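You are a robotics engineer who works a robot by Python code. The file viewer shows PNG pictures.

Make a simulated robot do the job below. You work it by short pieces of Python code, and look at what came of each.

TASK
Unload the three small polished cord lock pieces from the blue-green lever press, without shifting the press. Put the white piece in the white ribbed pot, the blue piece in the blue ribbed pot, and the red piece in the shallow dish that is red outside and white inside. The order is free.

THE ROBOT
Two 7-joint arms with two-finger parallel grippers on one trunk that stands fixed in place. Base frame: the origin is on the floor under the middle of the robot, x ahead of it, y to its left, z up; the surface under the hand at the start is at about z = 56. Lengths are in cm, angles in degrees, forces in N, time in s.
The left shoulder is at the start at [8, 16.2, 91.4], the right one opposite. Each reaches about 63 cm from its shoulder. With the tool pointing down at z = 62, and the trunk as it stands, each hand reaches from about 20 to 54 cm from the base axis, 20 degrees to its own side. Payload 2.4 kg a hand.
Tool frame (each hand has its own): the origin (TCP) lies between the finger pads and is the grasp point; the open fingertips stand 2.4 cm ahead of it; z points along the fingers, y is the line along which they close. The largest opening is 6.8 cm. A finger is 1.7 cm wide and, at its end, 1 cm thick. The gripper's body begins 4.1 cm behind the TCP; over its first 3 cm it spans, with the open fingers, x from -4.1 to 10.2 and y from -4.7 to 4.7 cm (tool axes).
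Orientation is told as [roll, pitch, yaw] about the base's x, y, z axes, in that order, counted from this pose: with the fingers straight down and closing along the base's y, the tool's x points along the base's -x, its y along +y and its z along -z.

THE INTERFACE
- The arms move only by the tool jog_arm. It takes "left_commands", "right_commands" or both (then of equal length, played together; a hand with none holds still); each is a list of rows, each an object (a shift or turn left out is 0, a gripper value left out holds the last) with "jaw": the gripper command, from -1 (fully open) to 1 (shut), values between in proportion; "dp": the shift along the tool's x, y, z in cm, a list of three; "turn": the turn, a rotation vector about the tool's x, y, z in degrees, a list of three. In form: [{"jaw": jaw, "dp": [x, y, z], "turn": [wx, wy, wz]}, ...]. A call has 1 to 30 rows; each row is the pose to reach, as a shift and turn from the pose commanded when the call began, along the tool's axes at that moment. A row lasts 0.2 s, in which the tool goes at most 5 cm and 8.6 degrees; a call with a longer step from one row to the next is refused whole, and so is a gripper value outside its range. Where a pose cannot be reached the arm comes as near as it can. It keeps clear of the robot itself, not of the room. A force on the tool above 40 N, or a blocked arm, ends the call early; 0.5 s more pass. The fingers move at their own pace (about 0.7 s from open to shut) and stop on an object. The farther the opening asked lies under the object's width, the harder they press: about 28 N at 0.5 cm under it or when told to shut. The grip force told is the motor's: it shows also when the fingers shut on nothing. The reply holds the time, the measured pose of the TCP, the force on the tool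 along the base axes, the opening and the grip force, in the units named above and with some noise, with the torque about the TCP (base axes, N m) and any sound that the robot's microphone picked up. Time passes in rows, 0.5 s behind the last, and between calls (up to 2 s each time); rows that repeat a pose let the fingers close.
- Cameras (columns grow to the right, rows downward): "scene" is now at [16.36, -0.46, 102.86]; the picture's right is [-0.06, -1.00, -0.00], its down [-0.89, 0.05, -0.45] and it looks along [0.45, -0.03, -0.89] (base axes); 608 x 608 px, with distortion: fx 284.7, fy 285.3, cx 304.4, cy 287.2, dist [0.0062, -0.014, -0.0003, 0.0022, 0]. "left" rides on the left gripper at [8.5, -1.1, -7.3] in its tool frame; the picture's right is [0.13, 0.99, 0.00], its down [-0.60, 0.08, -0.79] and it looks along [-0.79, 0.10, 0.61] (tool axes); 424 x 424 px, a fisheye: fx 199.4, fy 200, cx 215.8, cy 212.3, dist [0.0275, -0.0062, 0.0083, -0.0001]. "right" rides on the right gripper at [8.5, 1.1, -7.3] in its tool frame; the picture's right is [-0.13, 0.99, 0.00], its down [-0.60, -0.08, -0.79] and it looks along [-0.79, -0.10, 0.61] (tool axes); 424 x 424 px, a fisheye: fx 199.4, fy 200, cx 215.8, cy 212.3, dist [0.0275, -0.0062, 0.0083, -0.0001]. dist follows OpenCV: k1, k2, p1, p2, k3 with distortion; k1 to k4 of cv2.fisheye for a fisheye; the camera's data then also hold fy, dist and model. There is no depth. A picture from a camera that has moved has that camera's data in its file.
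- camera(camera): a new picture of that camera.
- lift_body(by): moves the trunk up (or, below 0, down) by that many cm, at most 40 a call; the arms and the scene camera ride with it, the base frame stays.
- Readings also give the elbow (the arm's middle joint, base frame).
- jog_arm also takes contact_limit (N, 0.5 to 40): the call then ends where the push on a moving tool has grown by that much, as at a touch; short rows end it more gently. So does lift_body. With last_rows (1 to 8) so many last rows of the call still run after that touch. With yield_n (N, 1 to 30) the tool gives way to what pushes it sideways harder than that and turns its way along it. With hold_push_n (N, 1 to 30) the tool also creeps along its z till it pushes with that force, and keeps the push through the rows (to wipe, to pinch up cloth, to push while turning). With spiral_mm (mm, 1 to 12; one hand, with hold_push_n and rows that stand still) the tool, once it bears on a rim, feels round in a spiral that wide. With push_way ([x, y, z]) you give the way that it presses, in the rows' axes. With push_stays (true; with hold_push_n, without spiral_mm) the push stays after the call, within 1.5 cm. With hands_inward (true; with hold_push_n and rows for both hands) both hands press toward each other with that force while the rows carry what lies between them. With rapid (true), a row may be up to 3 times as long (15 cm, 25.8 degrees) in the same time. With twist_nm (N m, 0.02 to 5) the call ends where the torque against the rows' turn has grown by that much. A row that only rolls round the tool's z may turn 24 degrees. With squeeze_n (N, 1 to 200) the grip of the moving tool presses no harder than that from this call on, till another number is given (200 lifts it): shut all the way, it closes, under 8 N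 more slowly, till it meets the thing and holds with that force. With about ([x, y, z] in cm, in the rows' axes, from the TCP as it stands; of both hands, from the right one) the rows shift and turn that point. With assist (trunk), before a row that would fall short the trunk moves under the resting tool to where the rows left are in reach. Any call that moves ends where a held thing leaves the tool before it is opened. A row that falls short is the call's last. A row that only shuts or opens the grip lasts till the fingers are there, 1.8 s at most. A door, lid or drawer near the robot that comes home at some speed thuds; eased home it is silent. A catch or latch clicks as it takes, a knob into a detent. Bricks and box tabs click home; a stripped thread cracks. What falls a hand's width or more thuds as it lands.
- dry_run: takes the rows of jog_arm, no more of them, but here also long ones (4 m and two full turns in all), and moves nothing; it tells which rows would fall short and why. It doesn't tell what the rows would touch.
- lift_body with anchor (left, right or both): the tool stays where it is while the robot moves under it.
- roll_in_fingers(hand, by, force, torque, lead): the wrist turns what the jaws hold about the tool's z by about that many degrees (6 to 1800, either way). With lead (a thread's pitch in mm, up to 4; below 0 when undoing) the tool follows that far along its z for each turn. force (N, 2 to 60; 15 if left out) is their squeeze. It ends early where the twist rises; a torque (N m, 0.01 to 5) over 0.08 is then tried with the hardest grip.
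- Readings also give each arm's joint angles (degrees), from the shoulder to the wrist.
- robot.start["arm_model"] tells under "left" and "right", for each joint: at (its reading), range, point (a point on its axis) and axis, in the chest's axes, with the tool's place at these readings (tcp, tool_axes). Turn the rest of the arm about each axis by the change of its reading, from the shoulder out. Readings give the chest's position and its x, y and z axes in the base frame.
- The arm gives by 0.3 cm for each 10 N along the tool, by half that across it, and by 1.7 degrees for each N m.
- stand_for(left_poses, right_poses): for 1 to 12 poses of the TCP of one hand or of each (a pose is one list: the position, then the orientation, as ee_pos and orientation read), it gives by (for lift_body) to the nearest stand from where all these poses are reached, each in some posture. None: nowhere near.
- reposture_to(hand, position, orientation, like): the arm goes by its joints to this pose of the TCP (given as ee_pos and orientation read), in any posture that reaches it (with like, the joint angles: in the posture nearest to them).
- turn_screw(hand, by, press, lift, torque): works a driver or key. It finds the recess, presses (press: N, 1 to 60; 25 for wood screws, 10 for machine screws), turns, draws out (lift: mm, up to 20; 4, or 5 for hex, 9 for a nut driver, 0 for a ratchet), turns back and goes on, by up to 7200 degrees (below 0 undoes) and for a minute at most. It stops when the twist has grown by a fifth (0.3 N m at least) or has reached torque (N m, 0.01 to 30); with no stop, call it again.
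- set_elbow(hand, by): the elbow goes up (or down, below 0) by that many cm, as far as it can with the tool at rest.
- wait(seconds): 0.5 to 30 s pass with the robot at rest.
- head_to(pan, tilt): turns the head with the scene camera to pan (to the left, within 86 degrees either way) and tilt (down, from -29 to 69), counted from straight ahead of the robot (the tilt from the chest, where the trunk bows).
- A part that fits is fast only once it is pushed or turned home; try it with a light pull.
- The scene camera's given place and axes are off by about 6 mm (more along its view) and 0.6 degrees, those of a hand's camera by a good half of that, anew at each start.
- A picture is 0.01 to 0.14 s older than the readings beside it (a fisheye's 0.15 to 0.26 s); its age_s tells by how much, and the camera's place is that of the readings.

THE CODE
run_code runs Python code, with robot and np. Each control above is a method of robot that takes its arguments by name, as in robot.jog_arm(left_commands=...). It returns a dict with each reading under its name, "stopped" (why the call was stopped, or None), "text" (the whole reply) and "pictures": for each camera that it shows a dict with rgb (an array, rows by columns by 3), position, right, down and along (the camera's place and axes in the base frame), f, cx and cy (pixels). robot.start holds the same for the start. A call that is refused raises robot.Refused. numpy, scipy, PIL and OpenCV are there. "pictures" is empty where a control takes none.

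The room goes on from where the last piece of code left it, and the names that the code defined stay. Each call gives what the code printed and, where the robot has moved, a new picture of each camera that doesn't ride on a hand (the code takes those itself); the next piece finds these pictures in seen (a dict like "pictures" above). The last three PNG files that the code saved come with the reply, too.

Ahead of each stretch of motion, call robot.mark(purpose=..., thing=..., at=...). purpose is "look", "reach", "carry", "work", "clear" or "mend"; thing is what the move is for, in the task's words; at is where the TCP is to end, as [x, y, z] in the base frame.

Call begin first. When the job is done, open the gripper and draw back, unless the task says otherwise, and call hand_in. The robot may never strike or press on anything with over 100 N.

Request:
begin()

```text
The code runs in /workdir/runs/start0.
t: 0.0
left_ee_pos: [40.41, 8.42, 79.68]
left_orientation: [0.2, 0.1, 0.1]
left_wrist_force: [-0.2, -1.1, 0.0]
left_wrist_torque: [0.0, 0.02, 0.01]
left_finger_gap: 6.8
left_grip_force: 0.1
left_joint angles: [118.2, 34.6, -96.6, 101.5, -78.6, 89.1, -113.8]
left_elbow: [28.54, 27.9, 96.16]
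right_ee_pos: [32.36, -23.33, 85.63]
right_orientation: [-0.1, 0.2, 0.2]
right_wrist_force: [0.0, -0.4, 0.6]
right_wrist_torque: [-0.02, 0.01, -0.02]
right_finger_gap: 6.79
right_grip_force: 0.0
right_joint angles: [1.8, 124.3, 23.6, 121.1, -57.1, 79.6, -141.0]
right_elbow: [13.22, -35.31, 104.86]
trunk travel left (down, up): [-13.2, 71.8]
chest position: [6.57, -0.04, 91.79]
chest axes: [[0.9683, 0.0006, -0.2499], [-0.0004, 1.0, 0.0008], [0.2499, -0.0007, 0.9683]]
head pan, tilt: [-3.3, 63.1]
at 0 s; pictures: scene
```

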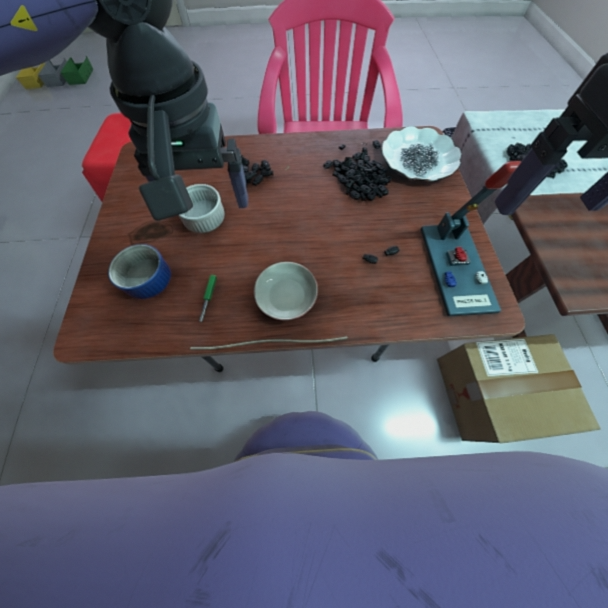

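```python
from PIL import Image
import cv2
print(robot.start.keys())
p=robot.camera(camera="scene")["pictures"]["scene"]
print({k:v for k,v in p.items() if k!='rgb'})
S0=p
def crop(p,box,s,name):
    im=Image.fromarray(p['rgb']).crop(box); im=im.resize((im.width*s,im.height*s),Image.BICUBIC); im.save(name)
crop(p,(400,150,540,330),6,'a.png')
R0=robot.camera(camera="right")["pictures"]["right"]
L0=robot.camera(camera="left")["pictures"]["left"]
print({k:v for k,v in R0.items() if k!='rgb'})
crop(R0,(0,0,424,424),2,'b.png');crop(L0,(0,0,424,424),2,'c.png')
print(robot.start['arm_model'])
```

```text
dict_keys(['stopped', 'text', 't', 'left_ee_pos', 'left_orientation', 'left_wrist_force', 'left_wrist_torque', 'left_finger_gap', 'left_grip_force', 'left_joint angles', 'left_elbow', 'right_ee_pos', 'right_orientation', 'right_wrist_force', 'right_wrist_torque', 'right_finger_gap', 'right_grip_force', 'right_joint angles', 'right_elbow', 'trunk travel left (down, up)', 'chest position', 'chest axes', 'head pan, tilt', 'pictures', 'arm_model'])
{'position': array([ 16.36,  -0.46, 102.86]), 'right': array([-5.710e-02, -9.984e-01, -5.000e-04]), 'down': array([-0.8928,  0.0513, -0.4476]), 'along': array([ 0.4469, -0.0251, -0.8943]), 'f': 284.7, 'cx': 304.4, 'cy': 287.2, 'fy': 285.3, 'dist': array([ 0.0062, -0.014 , -0.0003,  0.0022,  0.    ]), 'model': 'radial', 'age_s': 0.022}
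{'position': array([ 23.83, -22.29,  93.01]), 'right': array([ 0.127 ,  0.9919, -0.    ]), 'down': array([ 0.6058, -0.0775,  0.7918]), 'along': array([ 0.7854, -0.1005, -0.6108]), 'f': 199.4, 'cx': 215.8, 'cy': 212.3, 'fy': 200.0, 'dist': array([ 0.0275, -0.0062,  0.0083, -0.0001]), 'model': 'fisheye', 'age_s': 0.237}
{'left': {'at': [118.22, 34.62, -96.58, 101.53, -78.63, 89.08, -113.76], 'range': [[-66.0, 170.0], [-23.0, 147.0], [-147.0, 147.0], [2.0, 144.0], [-164.0, 164.0], [-115.0, 115.0], [-172.0, 172.0]], 'point': [[1.48, 10.19, -0.07], [1.48, 16.3, -0.07], [6.67, 20.38, 2.75], [20.21, 27.75, 9.77], [25.15, 22.32, 11.49], [31.07, 8.59, 12.81], [32.47, 8.59, 7.49]], 'axis': [[-0.0002, -1.0, 0.0008], [-0.4779, 0.0008, 0.8784], [-0.723, -0.5684, -0.3928], [0.4176, 0.0934, -0.9038], [-0.3947, 0.9146, -0.0878], [0.8847, 0.4041, 0.2324], [-0.2544, 0.0007, 0.9671]], 'slides': [False, False, False, False, False, False, False], 'tcp': [35.3, 8.58, -3.25], 'tool_axes': [[-0.9671, -0.0013, -0.2544], [-0.0011, 1.0, -0.001], [0.2544, -0.0007, -0.9671]]}, 'right': {'at': [1.78, 124.33, 23.58, 121.13, -57.12, 79.63, -140.97], 'range': [[-66.0, 170.0], [-23.0, 147.0], [-147.0, 147.0], [2.0, 144.0], [-164.0, 164.0], [-115.0, 115.0], [-172.0, 172.0]], 'point': [[1.47, -10.03, -0.05], [1.47, -16.15, -0.05], [1.32, -22.07, 4.0], [3.34, -35.3, 14.4], [10.06, -32.46, 16.3], [21.84, -23.16, 16.6], [23.24, -23.16, 11.28]], 'axis': [[-0.0002, -1.0, 0.0008], [-0.9993, 0.0002, -0.0369], [-0.021, -0.8254, 0.5642], [-0.4275, 0.5175, 0.7412], [0.7845, 0.6198, 0.0197], [-0.6093, 0.7764, -0.1611], [0.2545, -0.001, -0.9671]], 'slides': [False, False, False, False, False, False, False], 'tcp': [26.06, -23.17, 0.54], 'tool_axes': [[-0.9671, -0.0008, -0.2545], [-0.0005, 1.0, -0.0011], [0.2545, -0.001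, -0.9671]]}}
at 0 s; pictures: a.png, b.png, c.png
```

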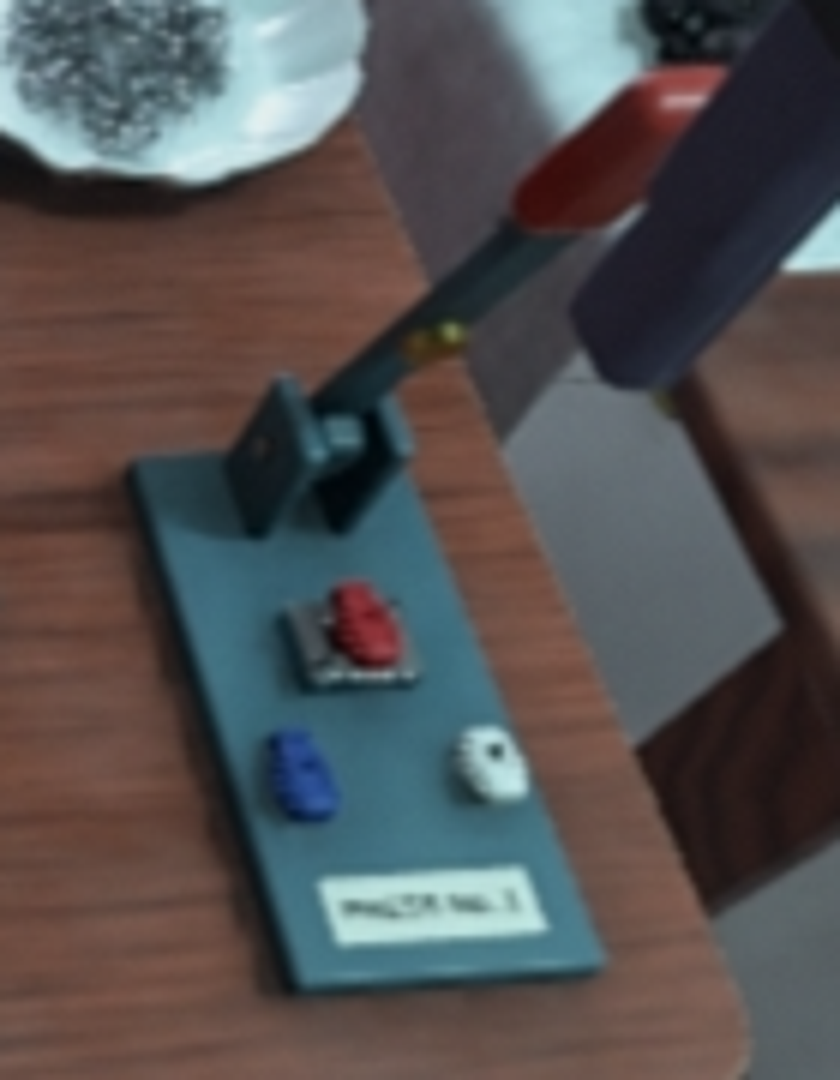

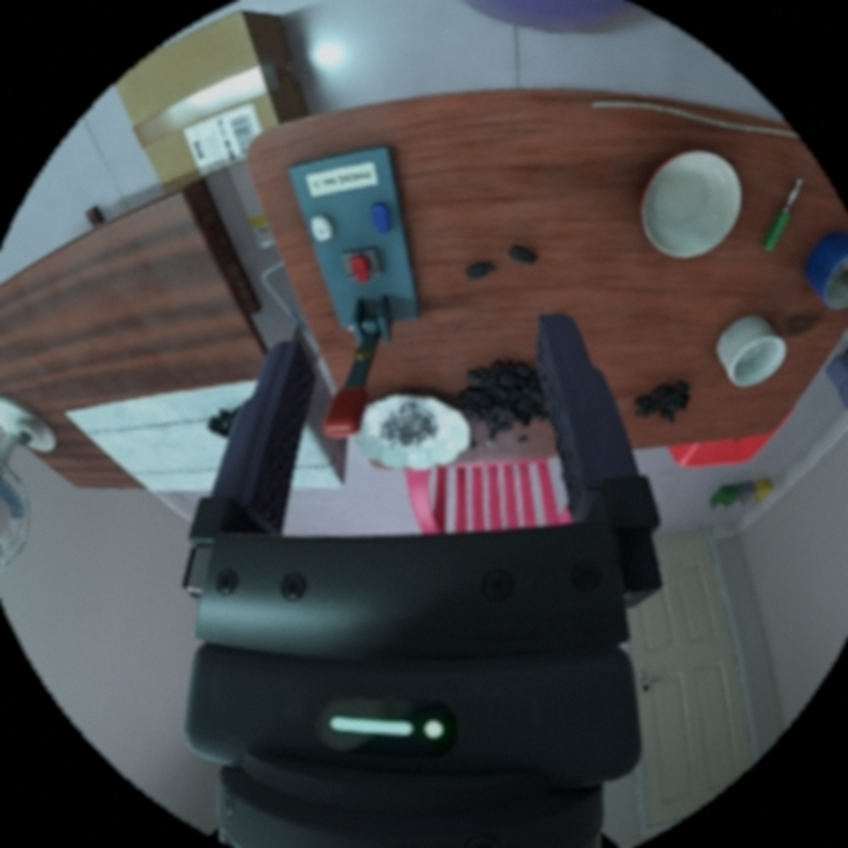

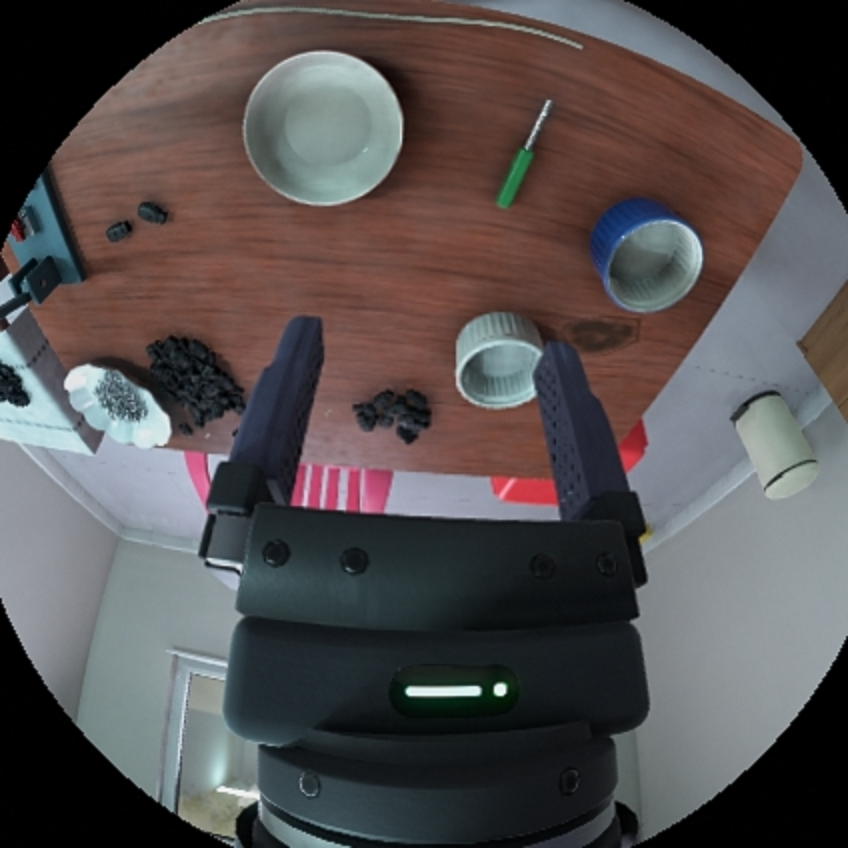

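```python
from scipy.spatial.transform import Rotation as Rot
def ray(p,u,v):
    K=np.array([[p['f'],0,p['cx']],[0,p.get('fy',p['f']),p['cy']],[0,0,1.]])
    pt=np.array([[[u,v]]],float)
    if p['model']=='fisheye':
        xd=(u-p['cx'])/p['f']; yd=(v-p['cy'])/p['fy']; td=np.hypot(xd,yd); th=td; k=p['dist']
        for _ in range(30): th=td/(1+k[0]*th**2+k[1]*th**4+k[2]*th**6+k[3]*th**8)
        c=np.array([np.sin(th)*xd/max(td,1e-9),np.sin(th)*yd/max(td,1e-9),np.cos(th)])
    else:
        x,y=cv2.undistortPoints(pt,K,np.array(p['dist']))[0,0]; c=np.array([x,y,1.])
    d=c[0]*p['right']+c[1]*p['down']+c[2]*p['along']
    return np.array(p['position'],float),d/np.linalg.norm(d)
def onz(p,u,v,z):
    o,d=ray(p,u,v); return o+d*(z-o[2])/d[2]
def proj(p,X):
    d=np.array(X,float)-p['position']; c=np.array([d@p['right'],d@p['down'],d@p['along']])
    if p['model']=='fisheye':
        r=np.hypot(c[0],c[1]); th=np.arctan2(r,c[2]); k=p['dist']; td=th*(1+k[0]*th**2+k[1]*th**4+k[2]*th**6+k[3]*th**8)
        return np.array([p['cx']+p['f']*td*c[0]/r,p['cy']+p['fy']*td*c[1]/r])
    K=np.array([[p['f'],0,p['cx']],[0,p['fy'],p['cy']],[0,0,1.]])
    return cv2.projectPoints(c[None],np.zeros(3),np.zeros(3),K,np.array(p['dist']))[0].ravel()
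def tri(*obs):
    A=np.zeros((3,3));b=np.zeros(3);rs=[]
    for p,u,v in obs:
        o,d=ray(p,u,v);M=np.eye(3)-np.outer(d,d);A+=M;b+=M@o;rs.append((o,M))
    X=np.linalg.solve(A,b)
    return X.round(2),[round(float(np.linalg.norm(M@(X-o))),2) for o,M in rs]
def sc(x,y,box=(400,150),s=6): return (box[0]+(x+.5)/s-.5,box[1]+(y+.5)/s-.5)
def h(x,y): return ((x+.5)/2-.5,(y+.5)/2-.5)
np.set_printoptions(suppress=True,precision=2)
for n,a,b in [('red',(366,620),(360,266)),('blue',(303,773),(381,217)),('white',(492,763),(321,228)),('cornerNL',(298,982),(387,148)),('cornerNR',(605,962),(291,166)),('FL',(133,465),(416,317)),('pin',(452,335),(360,354)),('handle0',(548,218),(351,395))]:
    print(n,tri((S0,*sc(*a)),(R0,*h(*b))))
print('dish',tri((S0,286,290),(R0,*h(693,204)),(L0,*h(323,128))))
print('white pot',tri((S0,199,200.5),(R0,*h(757,360)),(L0,*h(503,373))))
print('blue pot',tri((S0,135,266),(L0,*h(655,265))))
print('driver tip',tri((S0,201,320),(R0,*h(799,180)),(L0,*h(549,101))))
print('cord',tri((S0,191,348),(L0,*h(582,46))),tri((S0,347,338),(R0,*h(593,105))))
crop(S0,(90,160,330,340),4,'a.png')
crop(R0,(130,60,230,230),6,'b.png')
crop(R0,(300,60,424,210),6,'c.png')
```

```text
red (array([ 44.29, -32.23,  56.4 ]), [0.82, 0.82])
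blue (array([ 39.26, -28.98,  56.  ]), [0.72, 0.72])
white (array([ 39.46, -35.25,  55.59]), [0.75, 0.75])
cornerNL (array([ 32.55, -27.08,  55.85]), [0.73, 0.73])
cornerNR (array([ 32.19, -35.6 ,  56.89]), [0.85, 0.85])
FL (array([ 53.85, -28.09,  53.05]), [0.42, 0.42])
pin (array([ 50.25, -33.04,  63.21]), [0.5, 0.5])
handle0 (array([ 51.  , -33.68,  67.57]), [0.11, 0.11])
dish (array([37.45,  1.13, 58.96]), [0.57, 0.45, 0.2])
white pot (array([57.16, 17.6 , 60.57]), [0.4, 0.16, 0.27])
blue pot (array([43.41, 27.41, 59.97]), [0.35, 0.35])
driver tip (array([33.7 , 15.88, 56.86]), [0.5, 0.44, 0.26])
cord (array([29.26, 17.01, 57.21]), [0.25, 0.25]) (array([29.56, -8.65, 55.17]), [0.49, 0.49])
at 0 s; pictures: a.png, b.png, c.png
```

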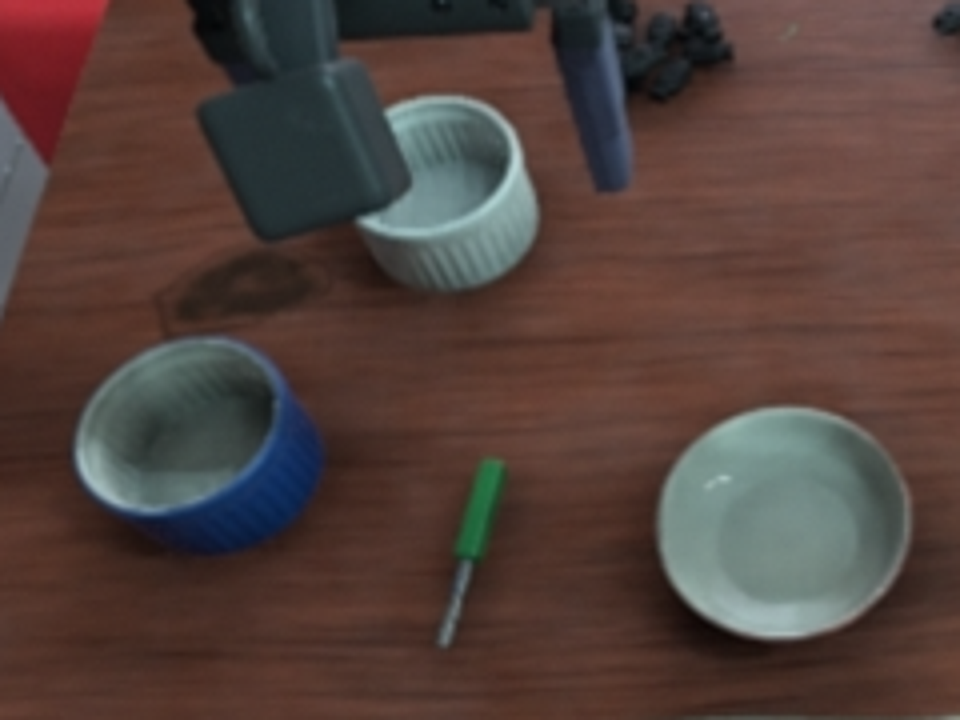

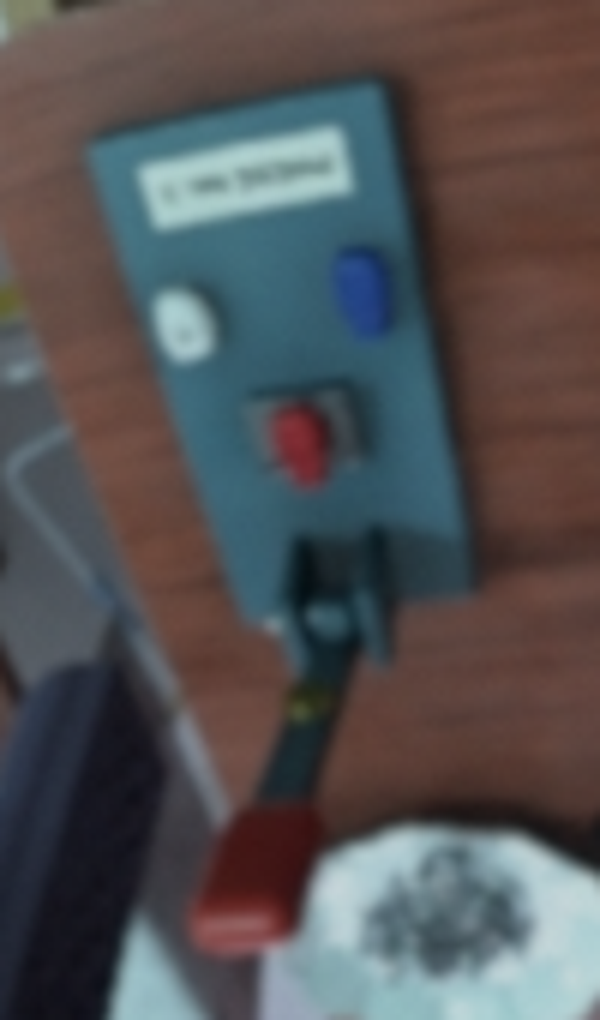

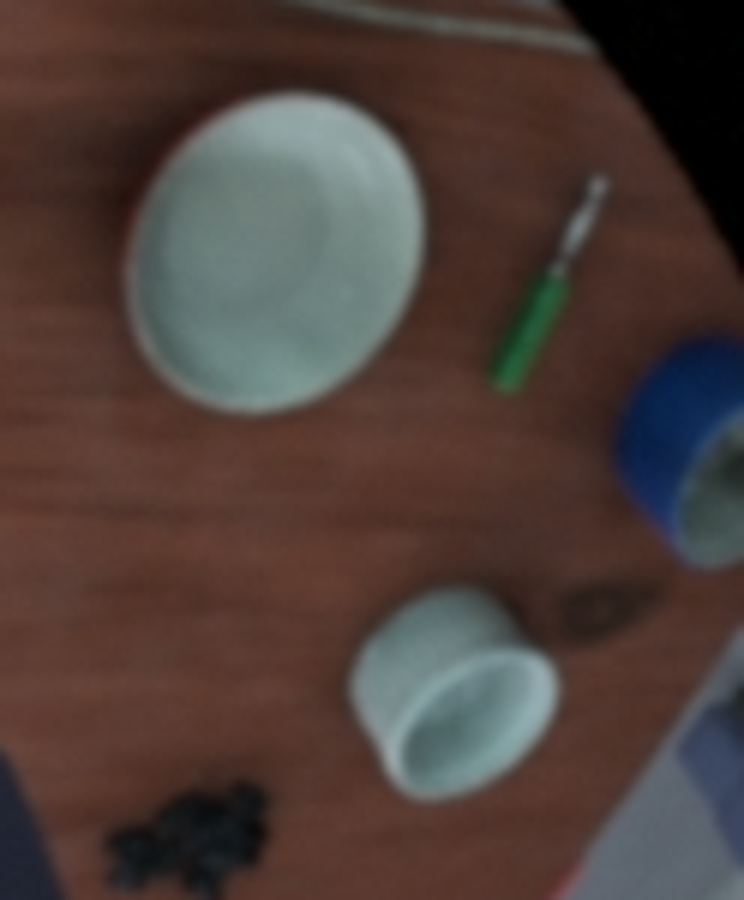

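```python
R_0=np.diag([-1.,1,-1])
def ori2R(o): return Rot.from_euler('xyz',o,degrees=True).as_matrix()@R_0
def R2ori(R): return Rot.from_matrix(R@R_0.T).as_euler('xyz',degrees=True)
def sf(hand,poses):
    try:
        r=robot.stand_for(**{hand+'_poses':[[float(x) for x in p] for p in poses]})
        return r
    except robot.Refused as e: return str(e)
print(sf('right',[[38,-34.5,59.5,0,0,0]]))
for n,xy in [('wp',(57,17.6)),('bp',(43,27)),('dish',(37.5,1))]:
    for yaw in (0,40,70):
        for tilt in (0,-15,-30,-45):
            r=sf('right',[[*xy,61,0,tilt,yaw]]); print(n,yaw,tilt,r['text'].replace('\n',' ') if isinstance(r,dict) else r)
```

```text
{'stopped': None, 'text': 'by: -10.0', 'by': -10.0, 'pictures': {}}
wp 0 0 by: None
wp 0 -15 by: None
wp 0 -30 by: None
wp 0 -45 by: None
wp 40 0 by: None
wp 40 -15 by: None
wp 40 -30 by: None
wp 40 -45 by: None
wp 70 0 by: None
wp 70 -15 by: None
wp 70 -30 by: None
wp 70 -45 by: None
bp 0 0 by: None
bp 0 -15 by: None
bp 0 -30 by: None
bp 0 -45 by: None
bp 40 0 by: None
bp 40 -15 by: None
bp 40 -30 by: None
bp 40 -45 by: None
bp 70 0 by: None
bp 70 -15 by: None
bp 70 -30 by: None
bp 70 -45 by: None
dish 0 0 by: 0.0
dish 0 -15 by: 0.0
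dish 0 -30 by: 0.0
dish 0 -45 by: 0.0
dish 40 0 by: 0.0
dish 40 -15 by: 0.0
dish 40 -30 by: 0.0
dish 40 -45 by: 0.0
dish 70 0 by: 0.0
dish 70 -15 by: 0.0
dish 70 -30 by: 0.0
dish 70 -45 by: 0.0
at 0 s; pictures: scene
```

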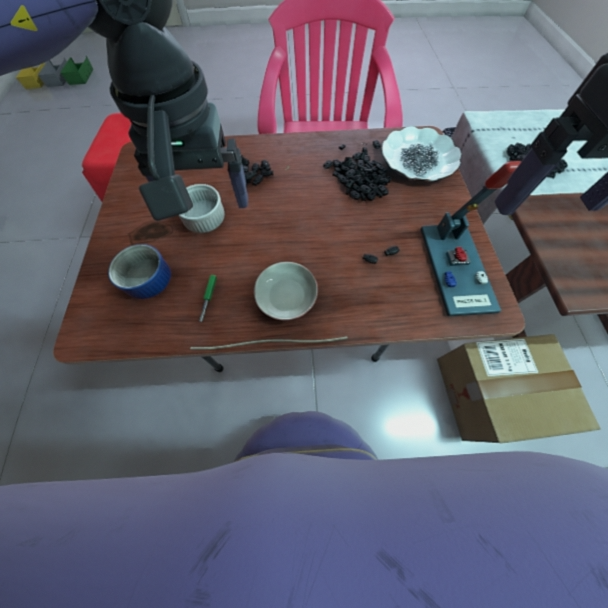

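```python
def sfb(hand,poses):
    r=sf(hand,poses); return r['by'] if isinstance(r,dict) else r
for n,xy in [('wp',(57,17.6)),('bp',(43,27))]:
    for z in (61,64,67):
        print('R',n,z,[sfb('right',[[*xy,z,0,tilt,45]]) for tilt in (-20,-40,-60,-80)])
for n,xy in [('blue',(38.3,-28.5)),('white',(38,-34.5))]:
    print('L',n,[sfb('left',[[*xy,59.5,roll,0,0]]) for roll in (0,-20,-40,-60)])
for n,xy in [('blue',(38.3,-28.5)),('white',(38,-34.5)),('red',(43,-31))]:
    print('R',n,[sfb('right',[[*xy,59.5,0,t,0]]) for t in (0,-10,-20,-30)])
for n,xy in [('wp',(57,17.6)),('bp',(43,27)),('mid',(47,-2)),('mid2',(36,-9)),('mid3',(37,10))]:
    print('L',n,[[sfb('left',[[*xy,59,0,t,yaw]]) for t in (0,-10,-20)] for yaw in (0,-30)])
    print('R',n,[[sfb('right',[[*xy,59,0,t,yaw]]) for t in (0,-10,-20)] for yaw in (0,30)])
```

```text
R wp 61 [None, None, None, None]
R wp 64 [None, None, None, None]
R wp 67 [None, None, None, None]
R bp 61 [None, None, -10.0, -10.0]
R bp 64 [None, None, -10.0, -10.0]
R bp 67 [None, None, None, -10.0]
L blue [None, None, None, -10.0]
L white [None, None, None, None]
R blue [0.0, 0.0, 0.0, 0.0]
R white [-10.0, 0.0, 0.0, 0.0]
R red [-10.0, -10.0, 0.0, 0.0]
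L wp [[None, None, -10.0], [None, None, -10.0]]
R wp [[None, None, None], [None, None, None]]
L bp [[-10.0, -10.0, 0.0], [-10.0, -10.0, 0.0]]
R bp [[None, None, None], [None, None, None]]
L mid [[-10.0, -10.0, -10.0], [-10.0, -10.0, -10.0]]
R mid [[-10.0, -10.0, -10.0], [-10.0, -10.0, -10.0]]
L mid2 [[-10.0, -10.0, -10.0], [-10.0, -10.0, 0.0]]
R mid2 [[0.0, 0.0, 0.0], [0.0, 0.0, 0.0]]
L mid3 [[0.0, 0.0, 0.0], [0.0, 0.0, 0.0]]
R mid3 [[None, 0.0, 0.0], [None, 0.0, 0.0]]
at 0 s; pictures: scene
```

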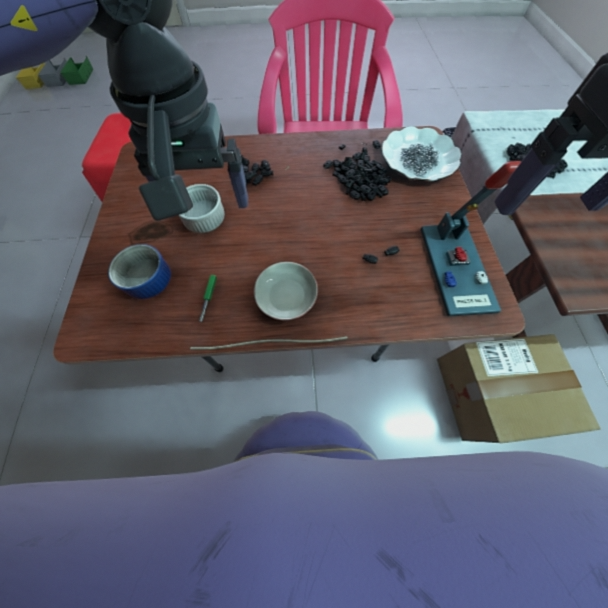

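```python
robot.mark(purpose="reach",thing="blue cord lock piece",at=[32.4,-23.3,73.6])
r=robot.lift_body(by=-12)
print(r['text'])
last=r
def cam(n): return robot.camera(camera=n)["pictures"][n]
S1=cam('scene');R1=cam('right');L1=cam('left')
print({k:v for k,v in S1.items() if k!='rgb'})
crop(R1,(0,0,424,424),2,'b.png');crop(L1,(0,0,424,424),2,'c.png')
```

```text
t: 2.0
left_ee_pos: [40.27, 8.49, 67.78]
left_orientation: [0.2, 0.1, 0.0]
left_wrist_force: [-0.4, -0.5, 0.0]
left_wrist_torque: [0.04, 0.01, -0.01]
left_finger_gap: 6.8
left_grip_force: 0.0
left_joint angles: [107.3, 36.1, -71.5, 111.4, -87.9, 106.1, -105.1]
left_elbow: [32.04, 27.99, 78.12]
right_ee_pos: [32.3, -23.3, 73.59]
right_orientation: [0.2, 0.0, 0.0]
right_wrist_force: [1.1, 0.2, 0.0]
right_wrist_torque: [0.0, -0.01, -0.01]
right_finger_gap: 6.79
right_grip_force: 0.0
right_joint angles: [13.8, 114.2, 27.7, 128.4, -59.9, 88.6, -134.4]
right_elbow: [14.65, -37.46, 89.45]
trunk travel left (down, up): [-1.2, 83.8]
chest position: [9.57, -0.06, 79.75]
chest axes: [[0.9264, 0.0003, -0.3766], [0.0, 1.0, 0.0009], [0.3766, -0.0008, 0.9264]]
head pan, tilt: [-3.3, 63.1]
{'position': array([20.55, -0.46, 90.31]), 'right': array([-0.06, -1.  , -0.  ]), 'down': array([-0.89,  0.05, -0.45]), 'along': array([ 0.45, -0.03, -0.89]), 'f': 284.7, 'cx': 304.4, 'cy': 287.2, 'fy': 285.3, 'dist': array([ 0.01, -0.01, -0.  ,  0.  ,  0.  ]), 'model': 'radial', 'age_s': 0.031}
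at 2 s; pictures: scene, b.png, c.png
```

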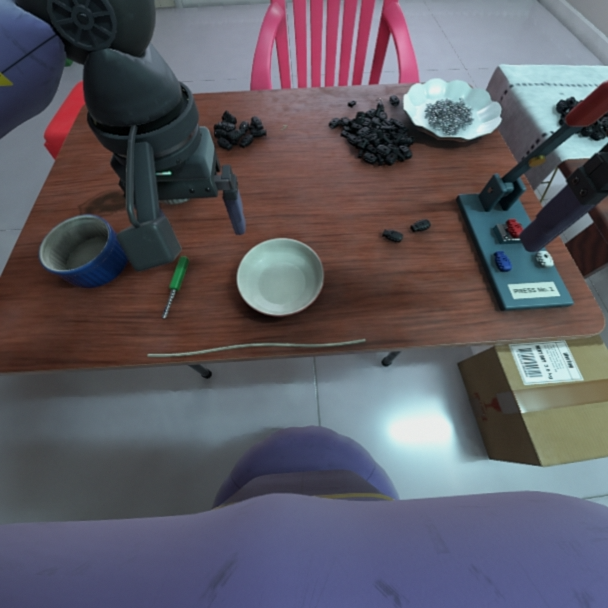

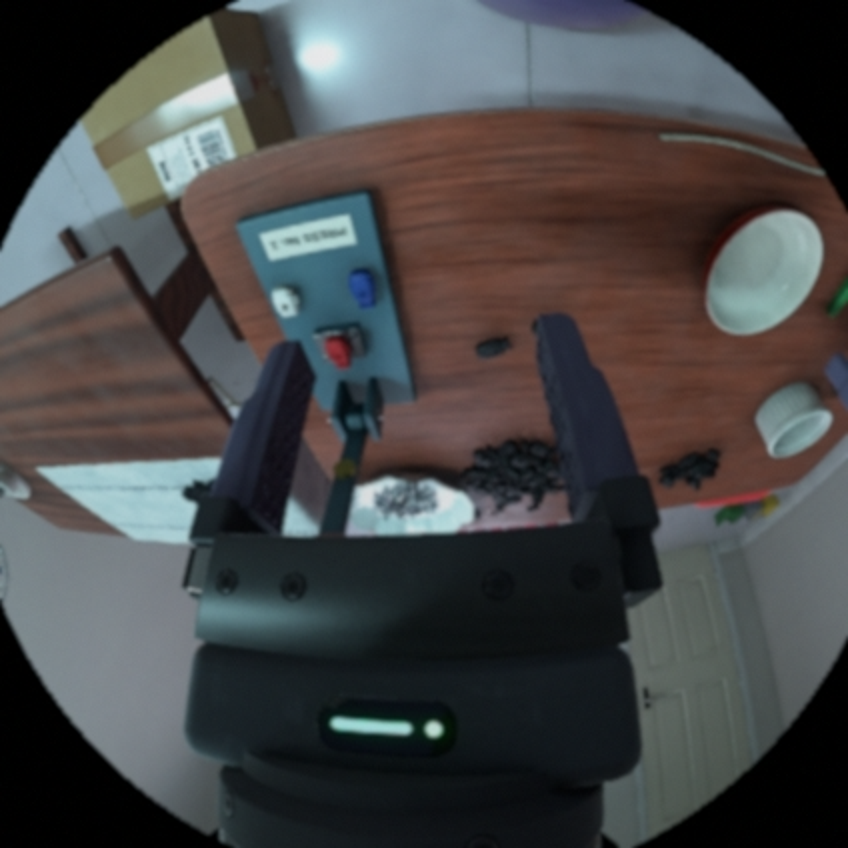

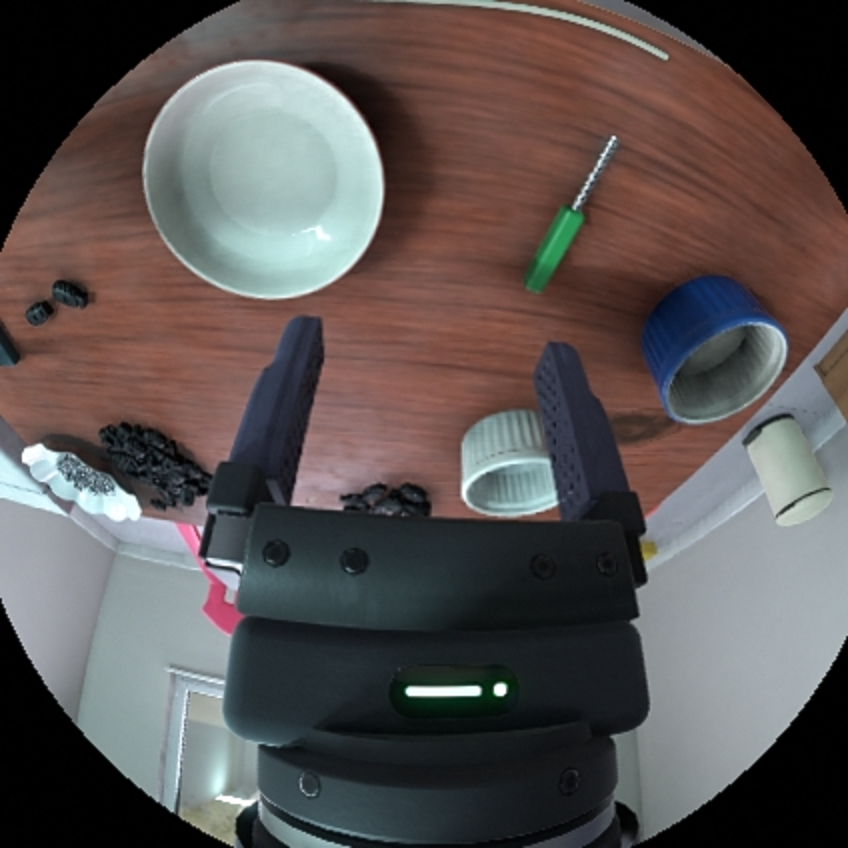

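```python
def camavg(n,k=6):
    ps=[cam(n) for _ in range(k)]
    p=dict(ps[-1]); p['rgb']=np.mean([q['rgb'].astype(float) for q in ps],0).round().astype(np.uint8)
    for key in ('position','right','down','along'): p[key]=np.mean([q[key] for q in ps],0)
    return p
S1=camavg('scene');R1=camavg('right');L1=camavg('left')
crop(S1,(448,160,588,320),6,'a.png')
crop(R1,(110,85,220,245),6,'b.png')
```

```text
at 2 s; pictures: a.png, b.png
```

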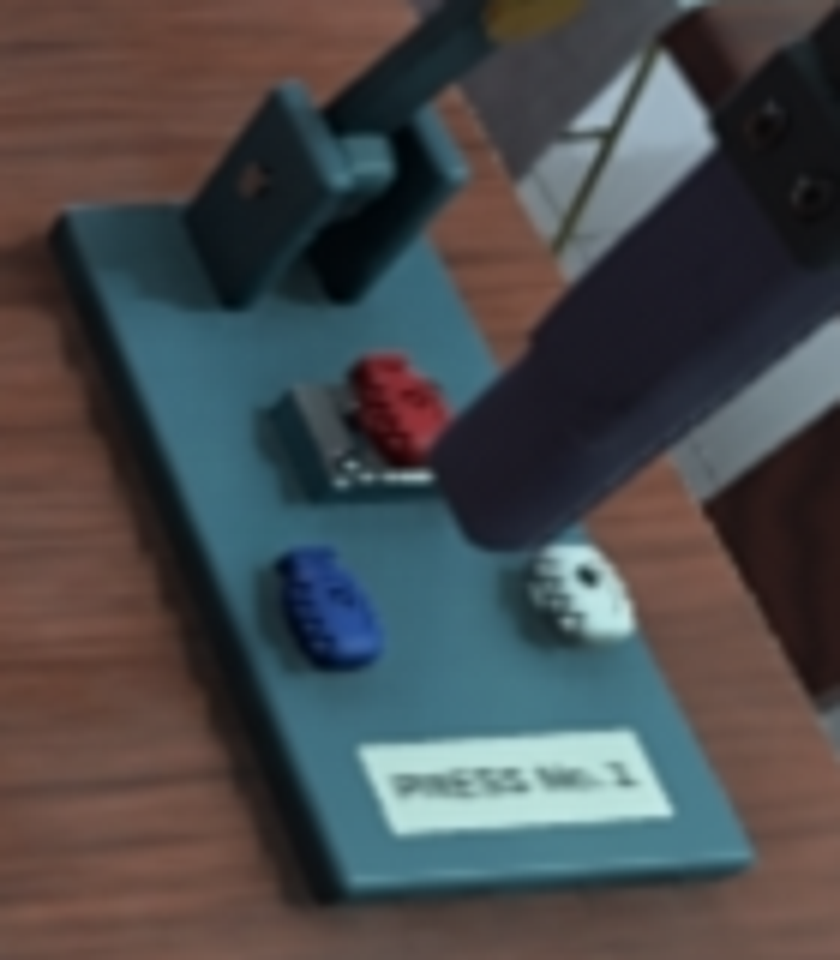

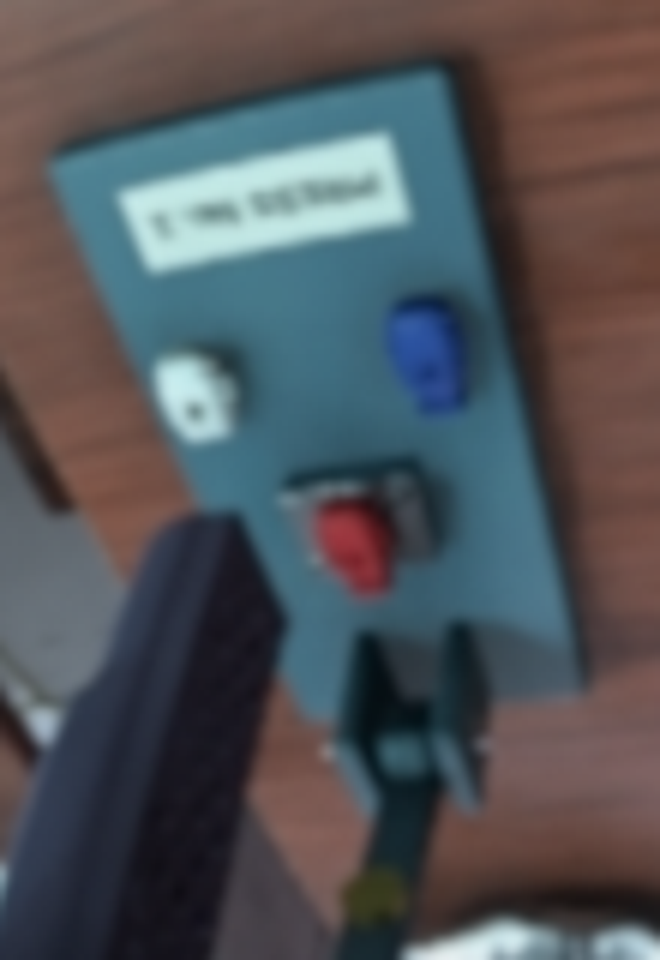

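```python
from scipy.optimize import least_squares
PIC={'S0':S0,'S1':S1,'R0':R0,'R1':R1,'L0':L0,'L1':L1}
OBS={}
def add(pic,box,s,**pts):
    for n,(x,y) in pts.items(): OBS.setdefault(n,{})[pic]=sc(x,y,box,s)
add('S0',(400,150),6,lFL=(318,879),lFR=(529,866),lNR=(547,929),lNL=(335,946),bNL=(298,982),bNR=(605,962),bFL=(133,465),wh=(497,750),bh=(311,766))
add('S1',(448,160),6,lFL=(358,746),lFR=(634,729),lNR=(675,815),lNL=(396,836),bNL=(346,886),bNR=(753,860),bFL=(66,212),wh=(588,575),bh=(341,596))
add('R0',(130,60),6,lNR=(137,163),lNL=(342,125),lFL=(354,190),lFR=(155,231),bNR=(88,150),bNL=(381,79),bFL=(471,595),wh=(183,333))
add('R1',(110,85),6,lNR=(117,193),lNL=(388,131),lFL=(411,220),lFR=(149,274),bNR=(50,162),bNL=(443,64),bFL=(583,688),wh=(195,411),bh=(428,372))
add('S0',(0,0),1,tip=(201,320),c1=(191,348),c2=(347,338),k1=(370,258.5),k2=(391.5,251),dh=(213,276))
add('S1',(0,0),1,tip=(164.5,317.5),c1=(148,355.5),c2=(365.5,340.5),k1=(392.5,236),k2=(420.5,226),dh=(184,258))
add('R0',(0,0),2,tip=(799,180),c2=(593,105),k1=(523,254),k2=(480,269),dh=(769,248))
add('R1',(0,0),2,c2=(661,137),k2=(492,347))
add('L0',(0,0),2,tip=(549,101),c1=(582,46),k1=(152,212),k2=(119,231),dh=(503,205))
add('L1',(0,0),2,tip=(615,137),c1=(668,57),k1=(71,294),k2=(39,313),dh=(534,289))
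def corr(p,x):
    q=dict(p); A=np.stack([p['right'],p['down'],p['along']],1)
    q['position']=p['position']+A@x[:3]
    B=A@Rot.from_rotvec(x[3:6],degrees=True).as_matrix()
    q['right'],q['down'],q['along']=B.T
    return q
CAL={c:np.zeros(6) for c in 'SRL'}
def BA(show=True):
    global CAL,PT
    names=[n for n in OBS if len(OBS[n])>1]
    X0=[tri(*[(PIC[k],*uv) for k,uv in OBS[n].items()])[0] for n in names]
    def res(x):
        cal={c:x[6*i:6*i+6] for i,c in enumerate('SRL')}
        P={k:corr(p,cal[k[0]]) for k,p in PIC.items()}
        out=[]
        for i,n in enumerate(names):
            for k,uv in OBS[n].items(): out+=list((proj(P[k],x[18+3*i:21+3*i])-uv)/0.6)
        out+=list(cal['S']/np.array([.4,.4,.6,.4,.4,.4]))+list(cal['R']/.25)+list(cal['L']/.25)
        return np.array(out)
    s=least_squares(res,np.r_[np.zeros(18),np.ravel(X0)],loss='soft_l1')
    CAL={c:s.x[6*i:6*i+6] for i,c in enumerate('SRL')}
    PT={n:s.x[18+3*i:21+3*i] for i,n in enumerate(names)}
    if show:
        print('rms',np.sqrt(np.mean(s.fun**2)),CAL)
        for n in names: print(n,PT[n])
BA()
def C(k): return corr(PIC[k],CAL[k[0]])
```

```text
rms 0.6396506004235831 {'S': array([ 0.82,  0.43, -0.26,  0.1 ,  0.04,  0.53]), 'R': array([ 0.64, -0.06,  0.41, -0.29, -0.03, -0.3 ]), 'L': array([-0.08,  0.13, -0.18,  0.2 , -0.06, -0.14])}
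lFL [ 34.93 -27.98  57.94]
lFR [ 34.98 -34.09  57.9 ]
lNR [ 32.94 -34.04  57.87]
lNL [ 32.87 -27.94  57.93]
bNL [ 31.83 -26.62  57.75]
bNR [ 31.94 -35.42  57.66]
bFL [ 50.71 -26.89  57.31]
wh [ 38.28 -33.91  58.77]
bh [ 38.16 -28.3   58.82]
tip [33.53 15.35 57.32]
c1 [29.08 16.75 56.85]
c2 [29.21 -9.06 56.84]
k1 [ 44.   -15.32  57.06]
k2 [ 45.48 -19.77  57.04]
dh [42.05 13.92 57.52]
at 2 s; pictures: none, as the robot has not moved
```

```python
from scipy.spatial.transform import Slerp
from PIL import ImageDraw
def pose(hand): return np.array(last[hand+'_ee_pos'],float),ori2R(last[hand+'_orientation'])
JAW={'left':-1.,'right':-1.}
def g2j(g): return float(np.clip(1-2*g/6.8,-1,1))
def path(hand,wps,ori=None,gap=None,n=None,v=3.0,rnd=3.0,gw=(0,1),ow=(0,1),start=None):
    """polyline with rounded corners, eased in and out; returns absolute (pos,R,jaw) samples"""
    if start is None: p0,Ra=pose(hand); j0=JAW[hand]
    else: p0,Ra,j0=start
    P=[p0]+[np.array(w,float) for w in wps]; pts=[p0]
    for i in range(1,len(P)-1):
        a,b,c=P[i-1],P[i],P[i+1]; la,lc=np.linalg.norm(b-a),np.linalg.norm(c-b)
        s=b+(a-b)/la*min(rnd,la*.5); e=b+(c-b)/lc*min(rnd,lc*.5)
        pts+=[(1-t)**2*s+2*t*(1-t)*b+t*t*e for t in np.linspace(0,1,12)]
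    pts=np.array(pts+[P[-1]]); L=np.r_[0,np.cumsum(np.linalg.norm(np.diff(pts,axis=0),axis=1))]
    Rb=Ra if ori is None else ori2R(ori)
    ang=np.degrees(Rot.from_matrix(Ra.T@Rb).magnitude())
    if n is None: n=int(min(30,max(3,np.ceil(1.35*L[-1]/v),np.ceil(1.35*ang/(ow[1]-ow[0])/7.5))))
    tt=np.linspace(0,1,201); vel=np.clip(np.minimum(tt,1-tt)/.25,0,1); ss=np.r_[0,np.cumsum((vel[1:]+vel[:-1]))]; ss/=ss[-1]
    sl=Slerp([0,1],Rot.from_matrix([Ra,Rb])); out=[]
    for k in range(1,n+1):
        s=np.interp(k/n,tt,ss)
        p=np.array([np.interp(s*L[-1],L,pts[:,i]) for i in range(3)])
        j=j0 if gap is None else (g2j(gap) if s>=gw[0] else j0)
        out.append((p,sl(np.clip((s-ow[0])/(ow[1]-ow[0]),0,1)).as_matrix(),j))
    return out
def rows(hand,S):
    p0,Ra=pose(hand)
    return [{'jaw':float(j),'dp':[float(x) for x in Ra.T@(p-p0)],'turn':[float(x) for x in Rot.from_matrix(Ra.T@R).as_rotvec(degrees=True)]} for p,R,j in S]
def mk(left,right):
    n=max(len(left or []),len(right or [])); kw={}
    for hd,S in (('left',left),('right',right)):
        if S: kw[hd+'_commands']=rows(hd,S+[S[-1]]*(n-len(S)))
    return kw
def dry(left=None,right=None): print(robot.dry_run(**mk(left,right))['text'])
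def run(left=None,right=None,**k):
    global last
    r=robot.jog_arm(**mk(left,right),**k); last=r
    for hd,S in (('left',left),('right',right)):
        if S:
            JAW[hd]=S[-1][2]
            print(hd,*[(x,r[hd+'_'+x]) for x in ('ee_pos','orientation','wrist_force','finger_gap','grip_force','joint angles','elbow')])
    print('t',r['t'],'stopped',r['stopped'])
    extra=[l for l in r['text'].split('\n') if not l.startswith(('left_','right_','t:','trunk','chest','head'))]
    if extra: print(extra)
    return r
def over(p,box,s,name,pts=(),lines=()):
    im=Image.fromarray(p['rgb']).crop(box); im=im.resize((im.width*s,im.height*s),Image.BICUBIC); d=ImageDraw.Draw(im)
    f=lambda X: tuple((proj(p,X)-box[:2]+.5)*s-.5)
    for X in pts:
        u,v=f(X); d.ellipse((u-2,v-2,u+2,v+2),fill=(255,255,0))
    for l in lines: d.line([f(X) for X in l],fill=(0,255,0))
    im.save(name)
def fingers(hand,gap=None,at=None):
    p,R=pose(hand) if at is None else at; g=(last[hand+'_finger_gap'] if gap is None else gap)/2
    return [[p+R@np.array([x,sg*y,2.4]) for x,y in ((.85,g),(.85,g+1),(-.85,g+1),(-.85,g),(.85,g))] for sg in (1,-1)]
over(R1,(100,130,330,280),4,'a.png',lines=fingers('right'))
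over(C('R1'),(100,130,330,280),4,'b.png',lines=fingers('right'))
over(L1,(100,130,330,280),4,'c.png',lines=fingers('left'))
dry(right=path('right',[(37.9,-28.3,67),(37.9,-28.3,60.2)],[0,0,0],3.2))
```

```text
every row is in reach
at 2 s; pictures: scene, a.png, b.png, c.png
```

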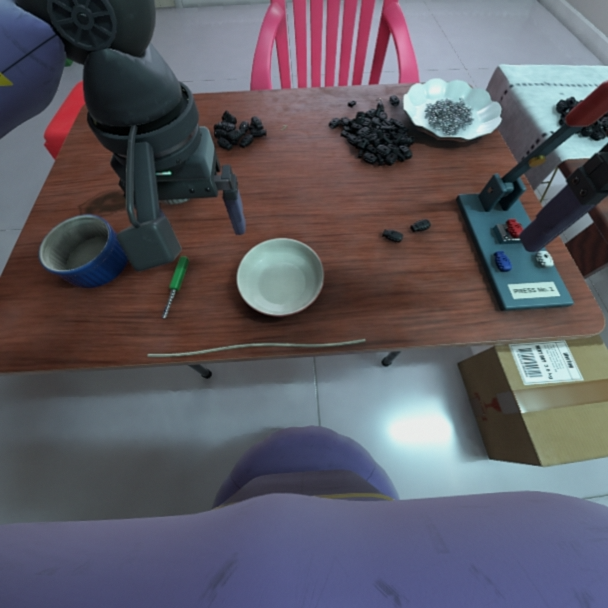

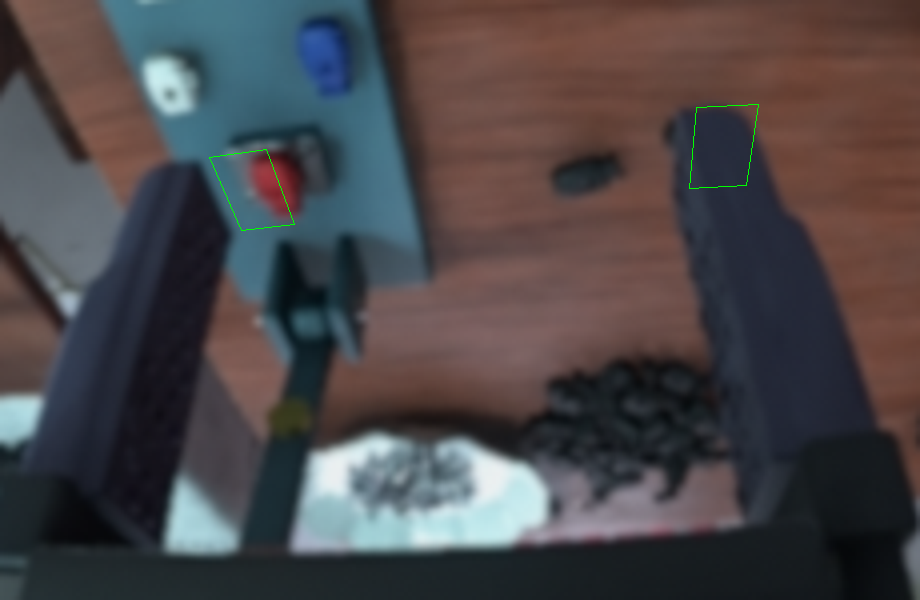

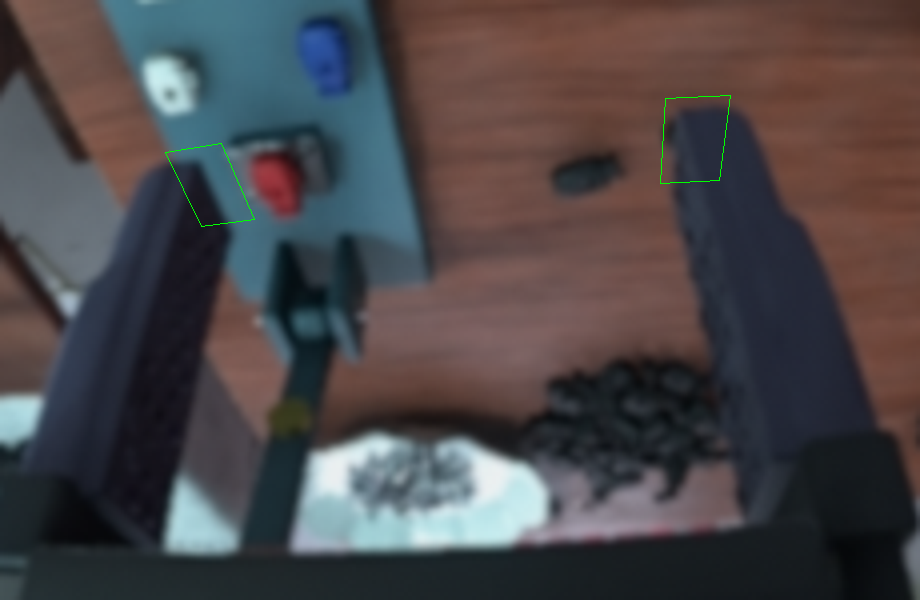

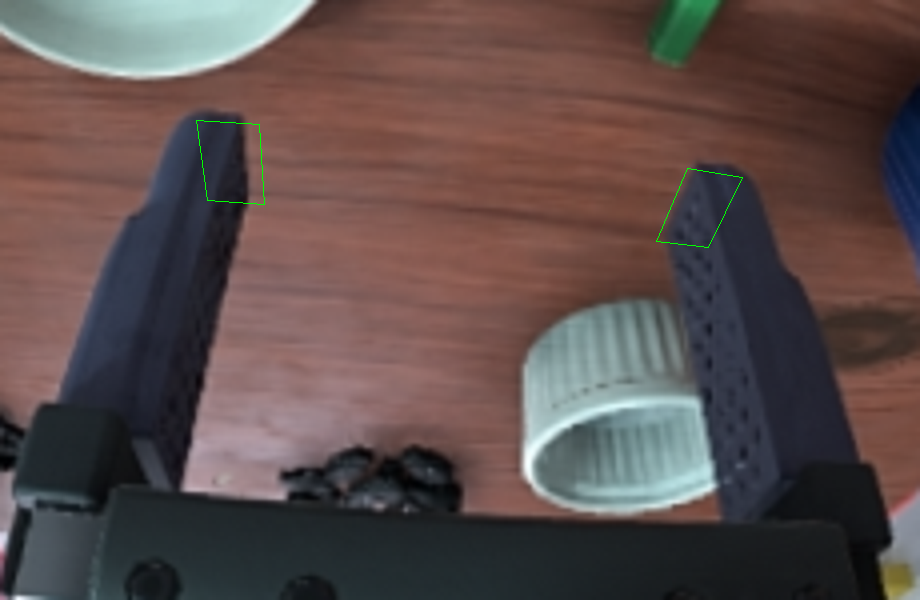

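```python
FING=[]
def addf(pic,hand,box,s,lst,gap=6.8):
    p,R=pose(hand)
    for sx,sy,x,y in lst: FING.append((pic,p,R,sx,sy,gap,np.array(sc(x,y,box,s))))
addf('R1','right',(100,130),4,[(1,-1,198,163),(-1,-1,230,236),(1,1,682,109),(-1,1,675,185)])
addf('L1','left',(100,130),4,[(1,-1,242,116),(-1,-1,248,192),(1,1,698,164),(-1,1,669,236)])
def BA(show=True):
    global CAL,PT,FG
    names=[n for n in OBS if len(OBS[n])>1]
    X0=[tri(*[(PIC[k],*uv) for k,uv in OBS[n].items()])[0] for n in names]
    def res(x):
        cal={c:x[6*i:6*i+6] for i,c in enumerate('SRL')}
        P={k:corr(p,cal[k[0]]) for k,p in PIC.items()}
        out=[]
        for i,n in enumerate(names):
            for k,uv in OBS[n].items(): out+=list((proj(P[k],x[18+3*i:21+3*i])-uv)/0.6)
        f=x[-3:]
        for k,p,R,sx,sy,g,uv in FING: out+=list((proj(P[k],p+R@np.array([sx*(.85+f[0]),sy*(g/2+f[1]),2.4+f[2]]))-uv)/1.)
        out+=list(f/np.array([.1,.2,.1]))
        out+=list(cal['S']/np.array([.4,.4,.6,.4,.4,.4]))+list(cal['R']/.3)+list(cal['L']/.3)
        return np.array(out)
    s=least_squares(res,np.r_[np.zeros(18),np.ravel(X0),0,0,0],loss='soft_l1')
    CAL={c:s.x[6*i:6*i+6] for i,c in enumerate('SRL')}; FG=s.x[-3:]
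    PT={n:s.x[18+3*i:21+3*i] for i,n in enumerate(names)}
    print('rms',np.sqrt(np.mean(s.fun**2)),CAL,FG)
    if show:
        for n in names: print(n,PT[n])
BA()
b=PT['bh']; tgt=[float(b[0]-0.3),float(b[1]),64.0]
robot.mark(purpose="reach",thing="blue cord lock piece",at=tgt)
run(right=path('right',[(tgt[0],tgt[1],67),tgt],[0,0,0],3.2))
R2=camavg('right');S2=camavg('scene');PIC['R2']=R2;PIC['S2']=S2
over(C('R2'),(90,30,300,270),4,'a.png',lines=fingers('right'),pts=[PT[k] for k in ('lFL','lFR','lNR','lNL','wh','bh')])
over(C('S2'),(448,160,608,320),5,'b.png',lines=fingers('right'))
```

```text
rms 0.6392732112511161 {'S': array([ 0.63,  0.43, -0.23,  0.11,  0.05,  0.74]), 'R': array([ 0.72, -0.25,  0.47, -0.4 , -0.05, -0.09]), 'L': array([ 0.05,  0.23, -0.11,  0.29, -0.11,  0.02])} [-0.04  0.3  -0.01]
lFL [ 34.9  -27.83  57.83]
lFR [ 34.9  -33.91  57.83]
lNR [ 32.85 -33.83  57.83]
lNL [ 32.83 -27.79  57.82]
bNL [ 31.8  -26.46  57.64]
bNR [ 31.85 -35.2   57.62]
bFL [ 50.68 -26.79  57.2 ]
wh [ 38.19 -33.74  58.7 ]
bh [ 38.12 -28.17  58.7 ]
tip [33.62 15.56 57.26]
c1 [29.16 16.96 56.87]
c2 [29.26 -8.89 56.64]
k1 [ 44.01 -15.19  57.  ]
k2 [ 45.48 -19.64  56.97]
dh [42.18 14.11 57.44]
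right ('ee_pos', [38.02, -28.29, 63.99]) ('orientation', [-0.2, -0.1, 0.2]) ('wrist_force', [0.0, -0.3, 0.1]) ('finger_gap', 3.18) ('grip_force', 0.1) ('joint angles', [-8.1, 114.0, 21.4, 115.5, -75.7, 71.6, -146.4]) ('elbow', [18.27, -37.8, 87.39])
t 3.7 stopped None
["right joints allow a turn about the tool's z of: [340.0, -20.0]"]
at 4 s; pictures: scene, a.png, b.png
```

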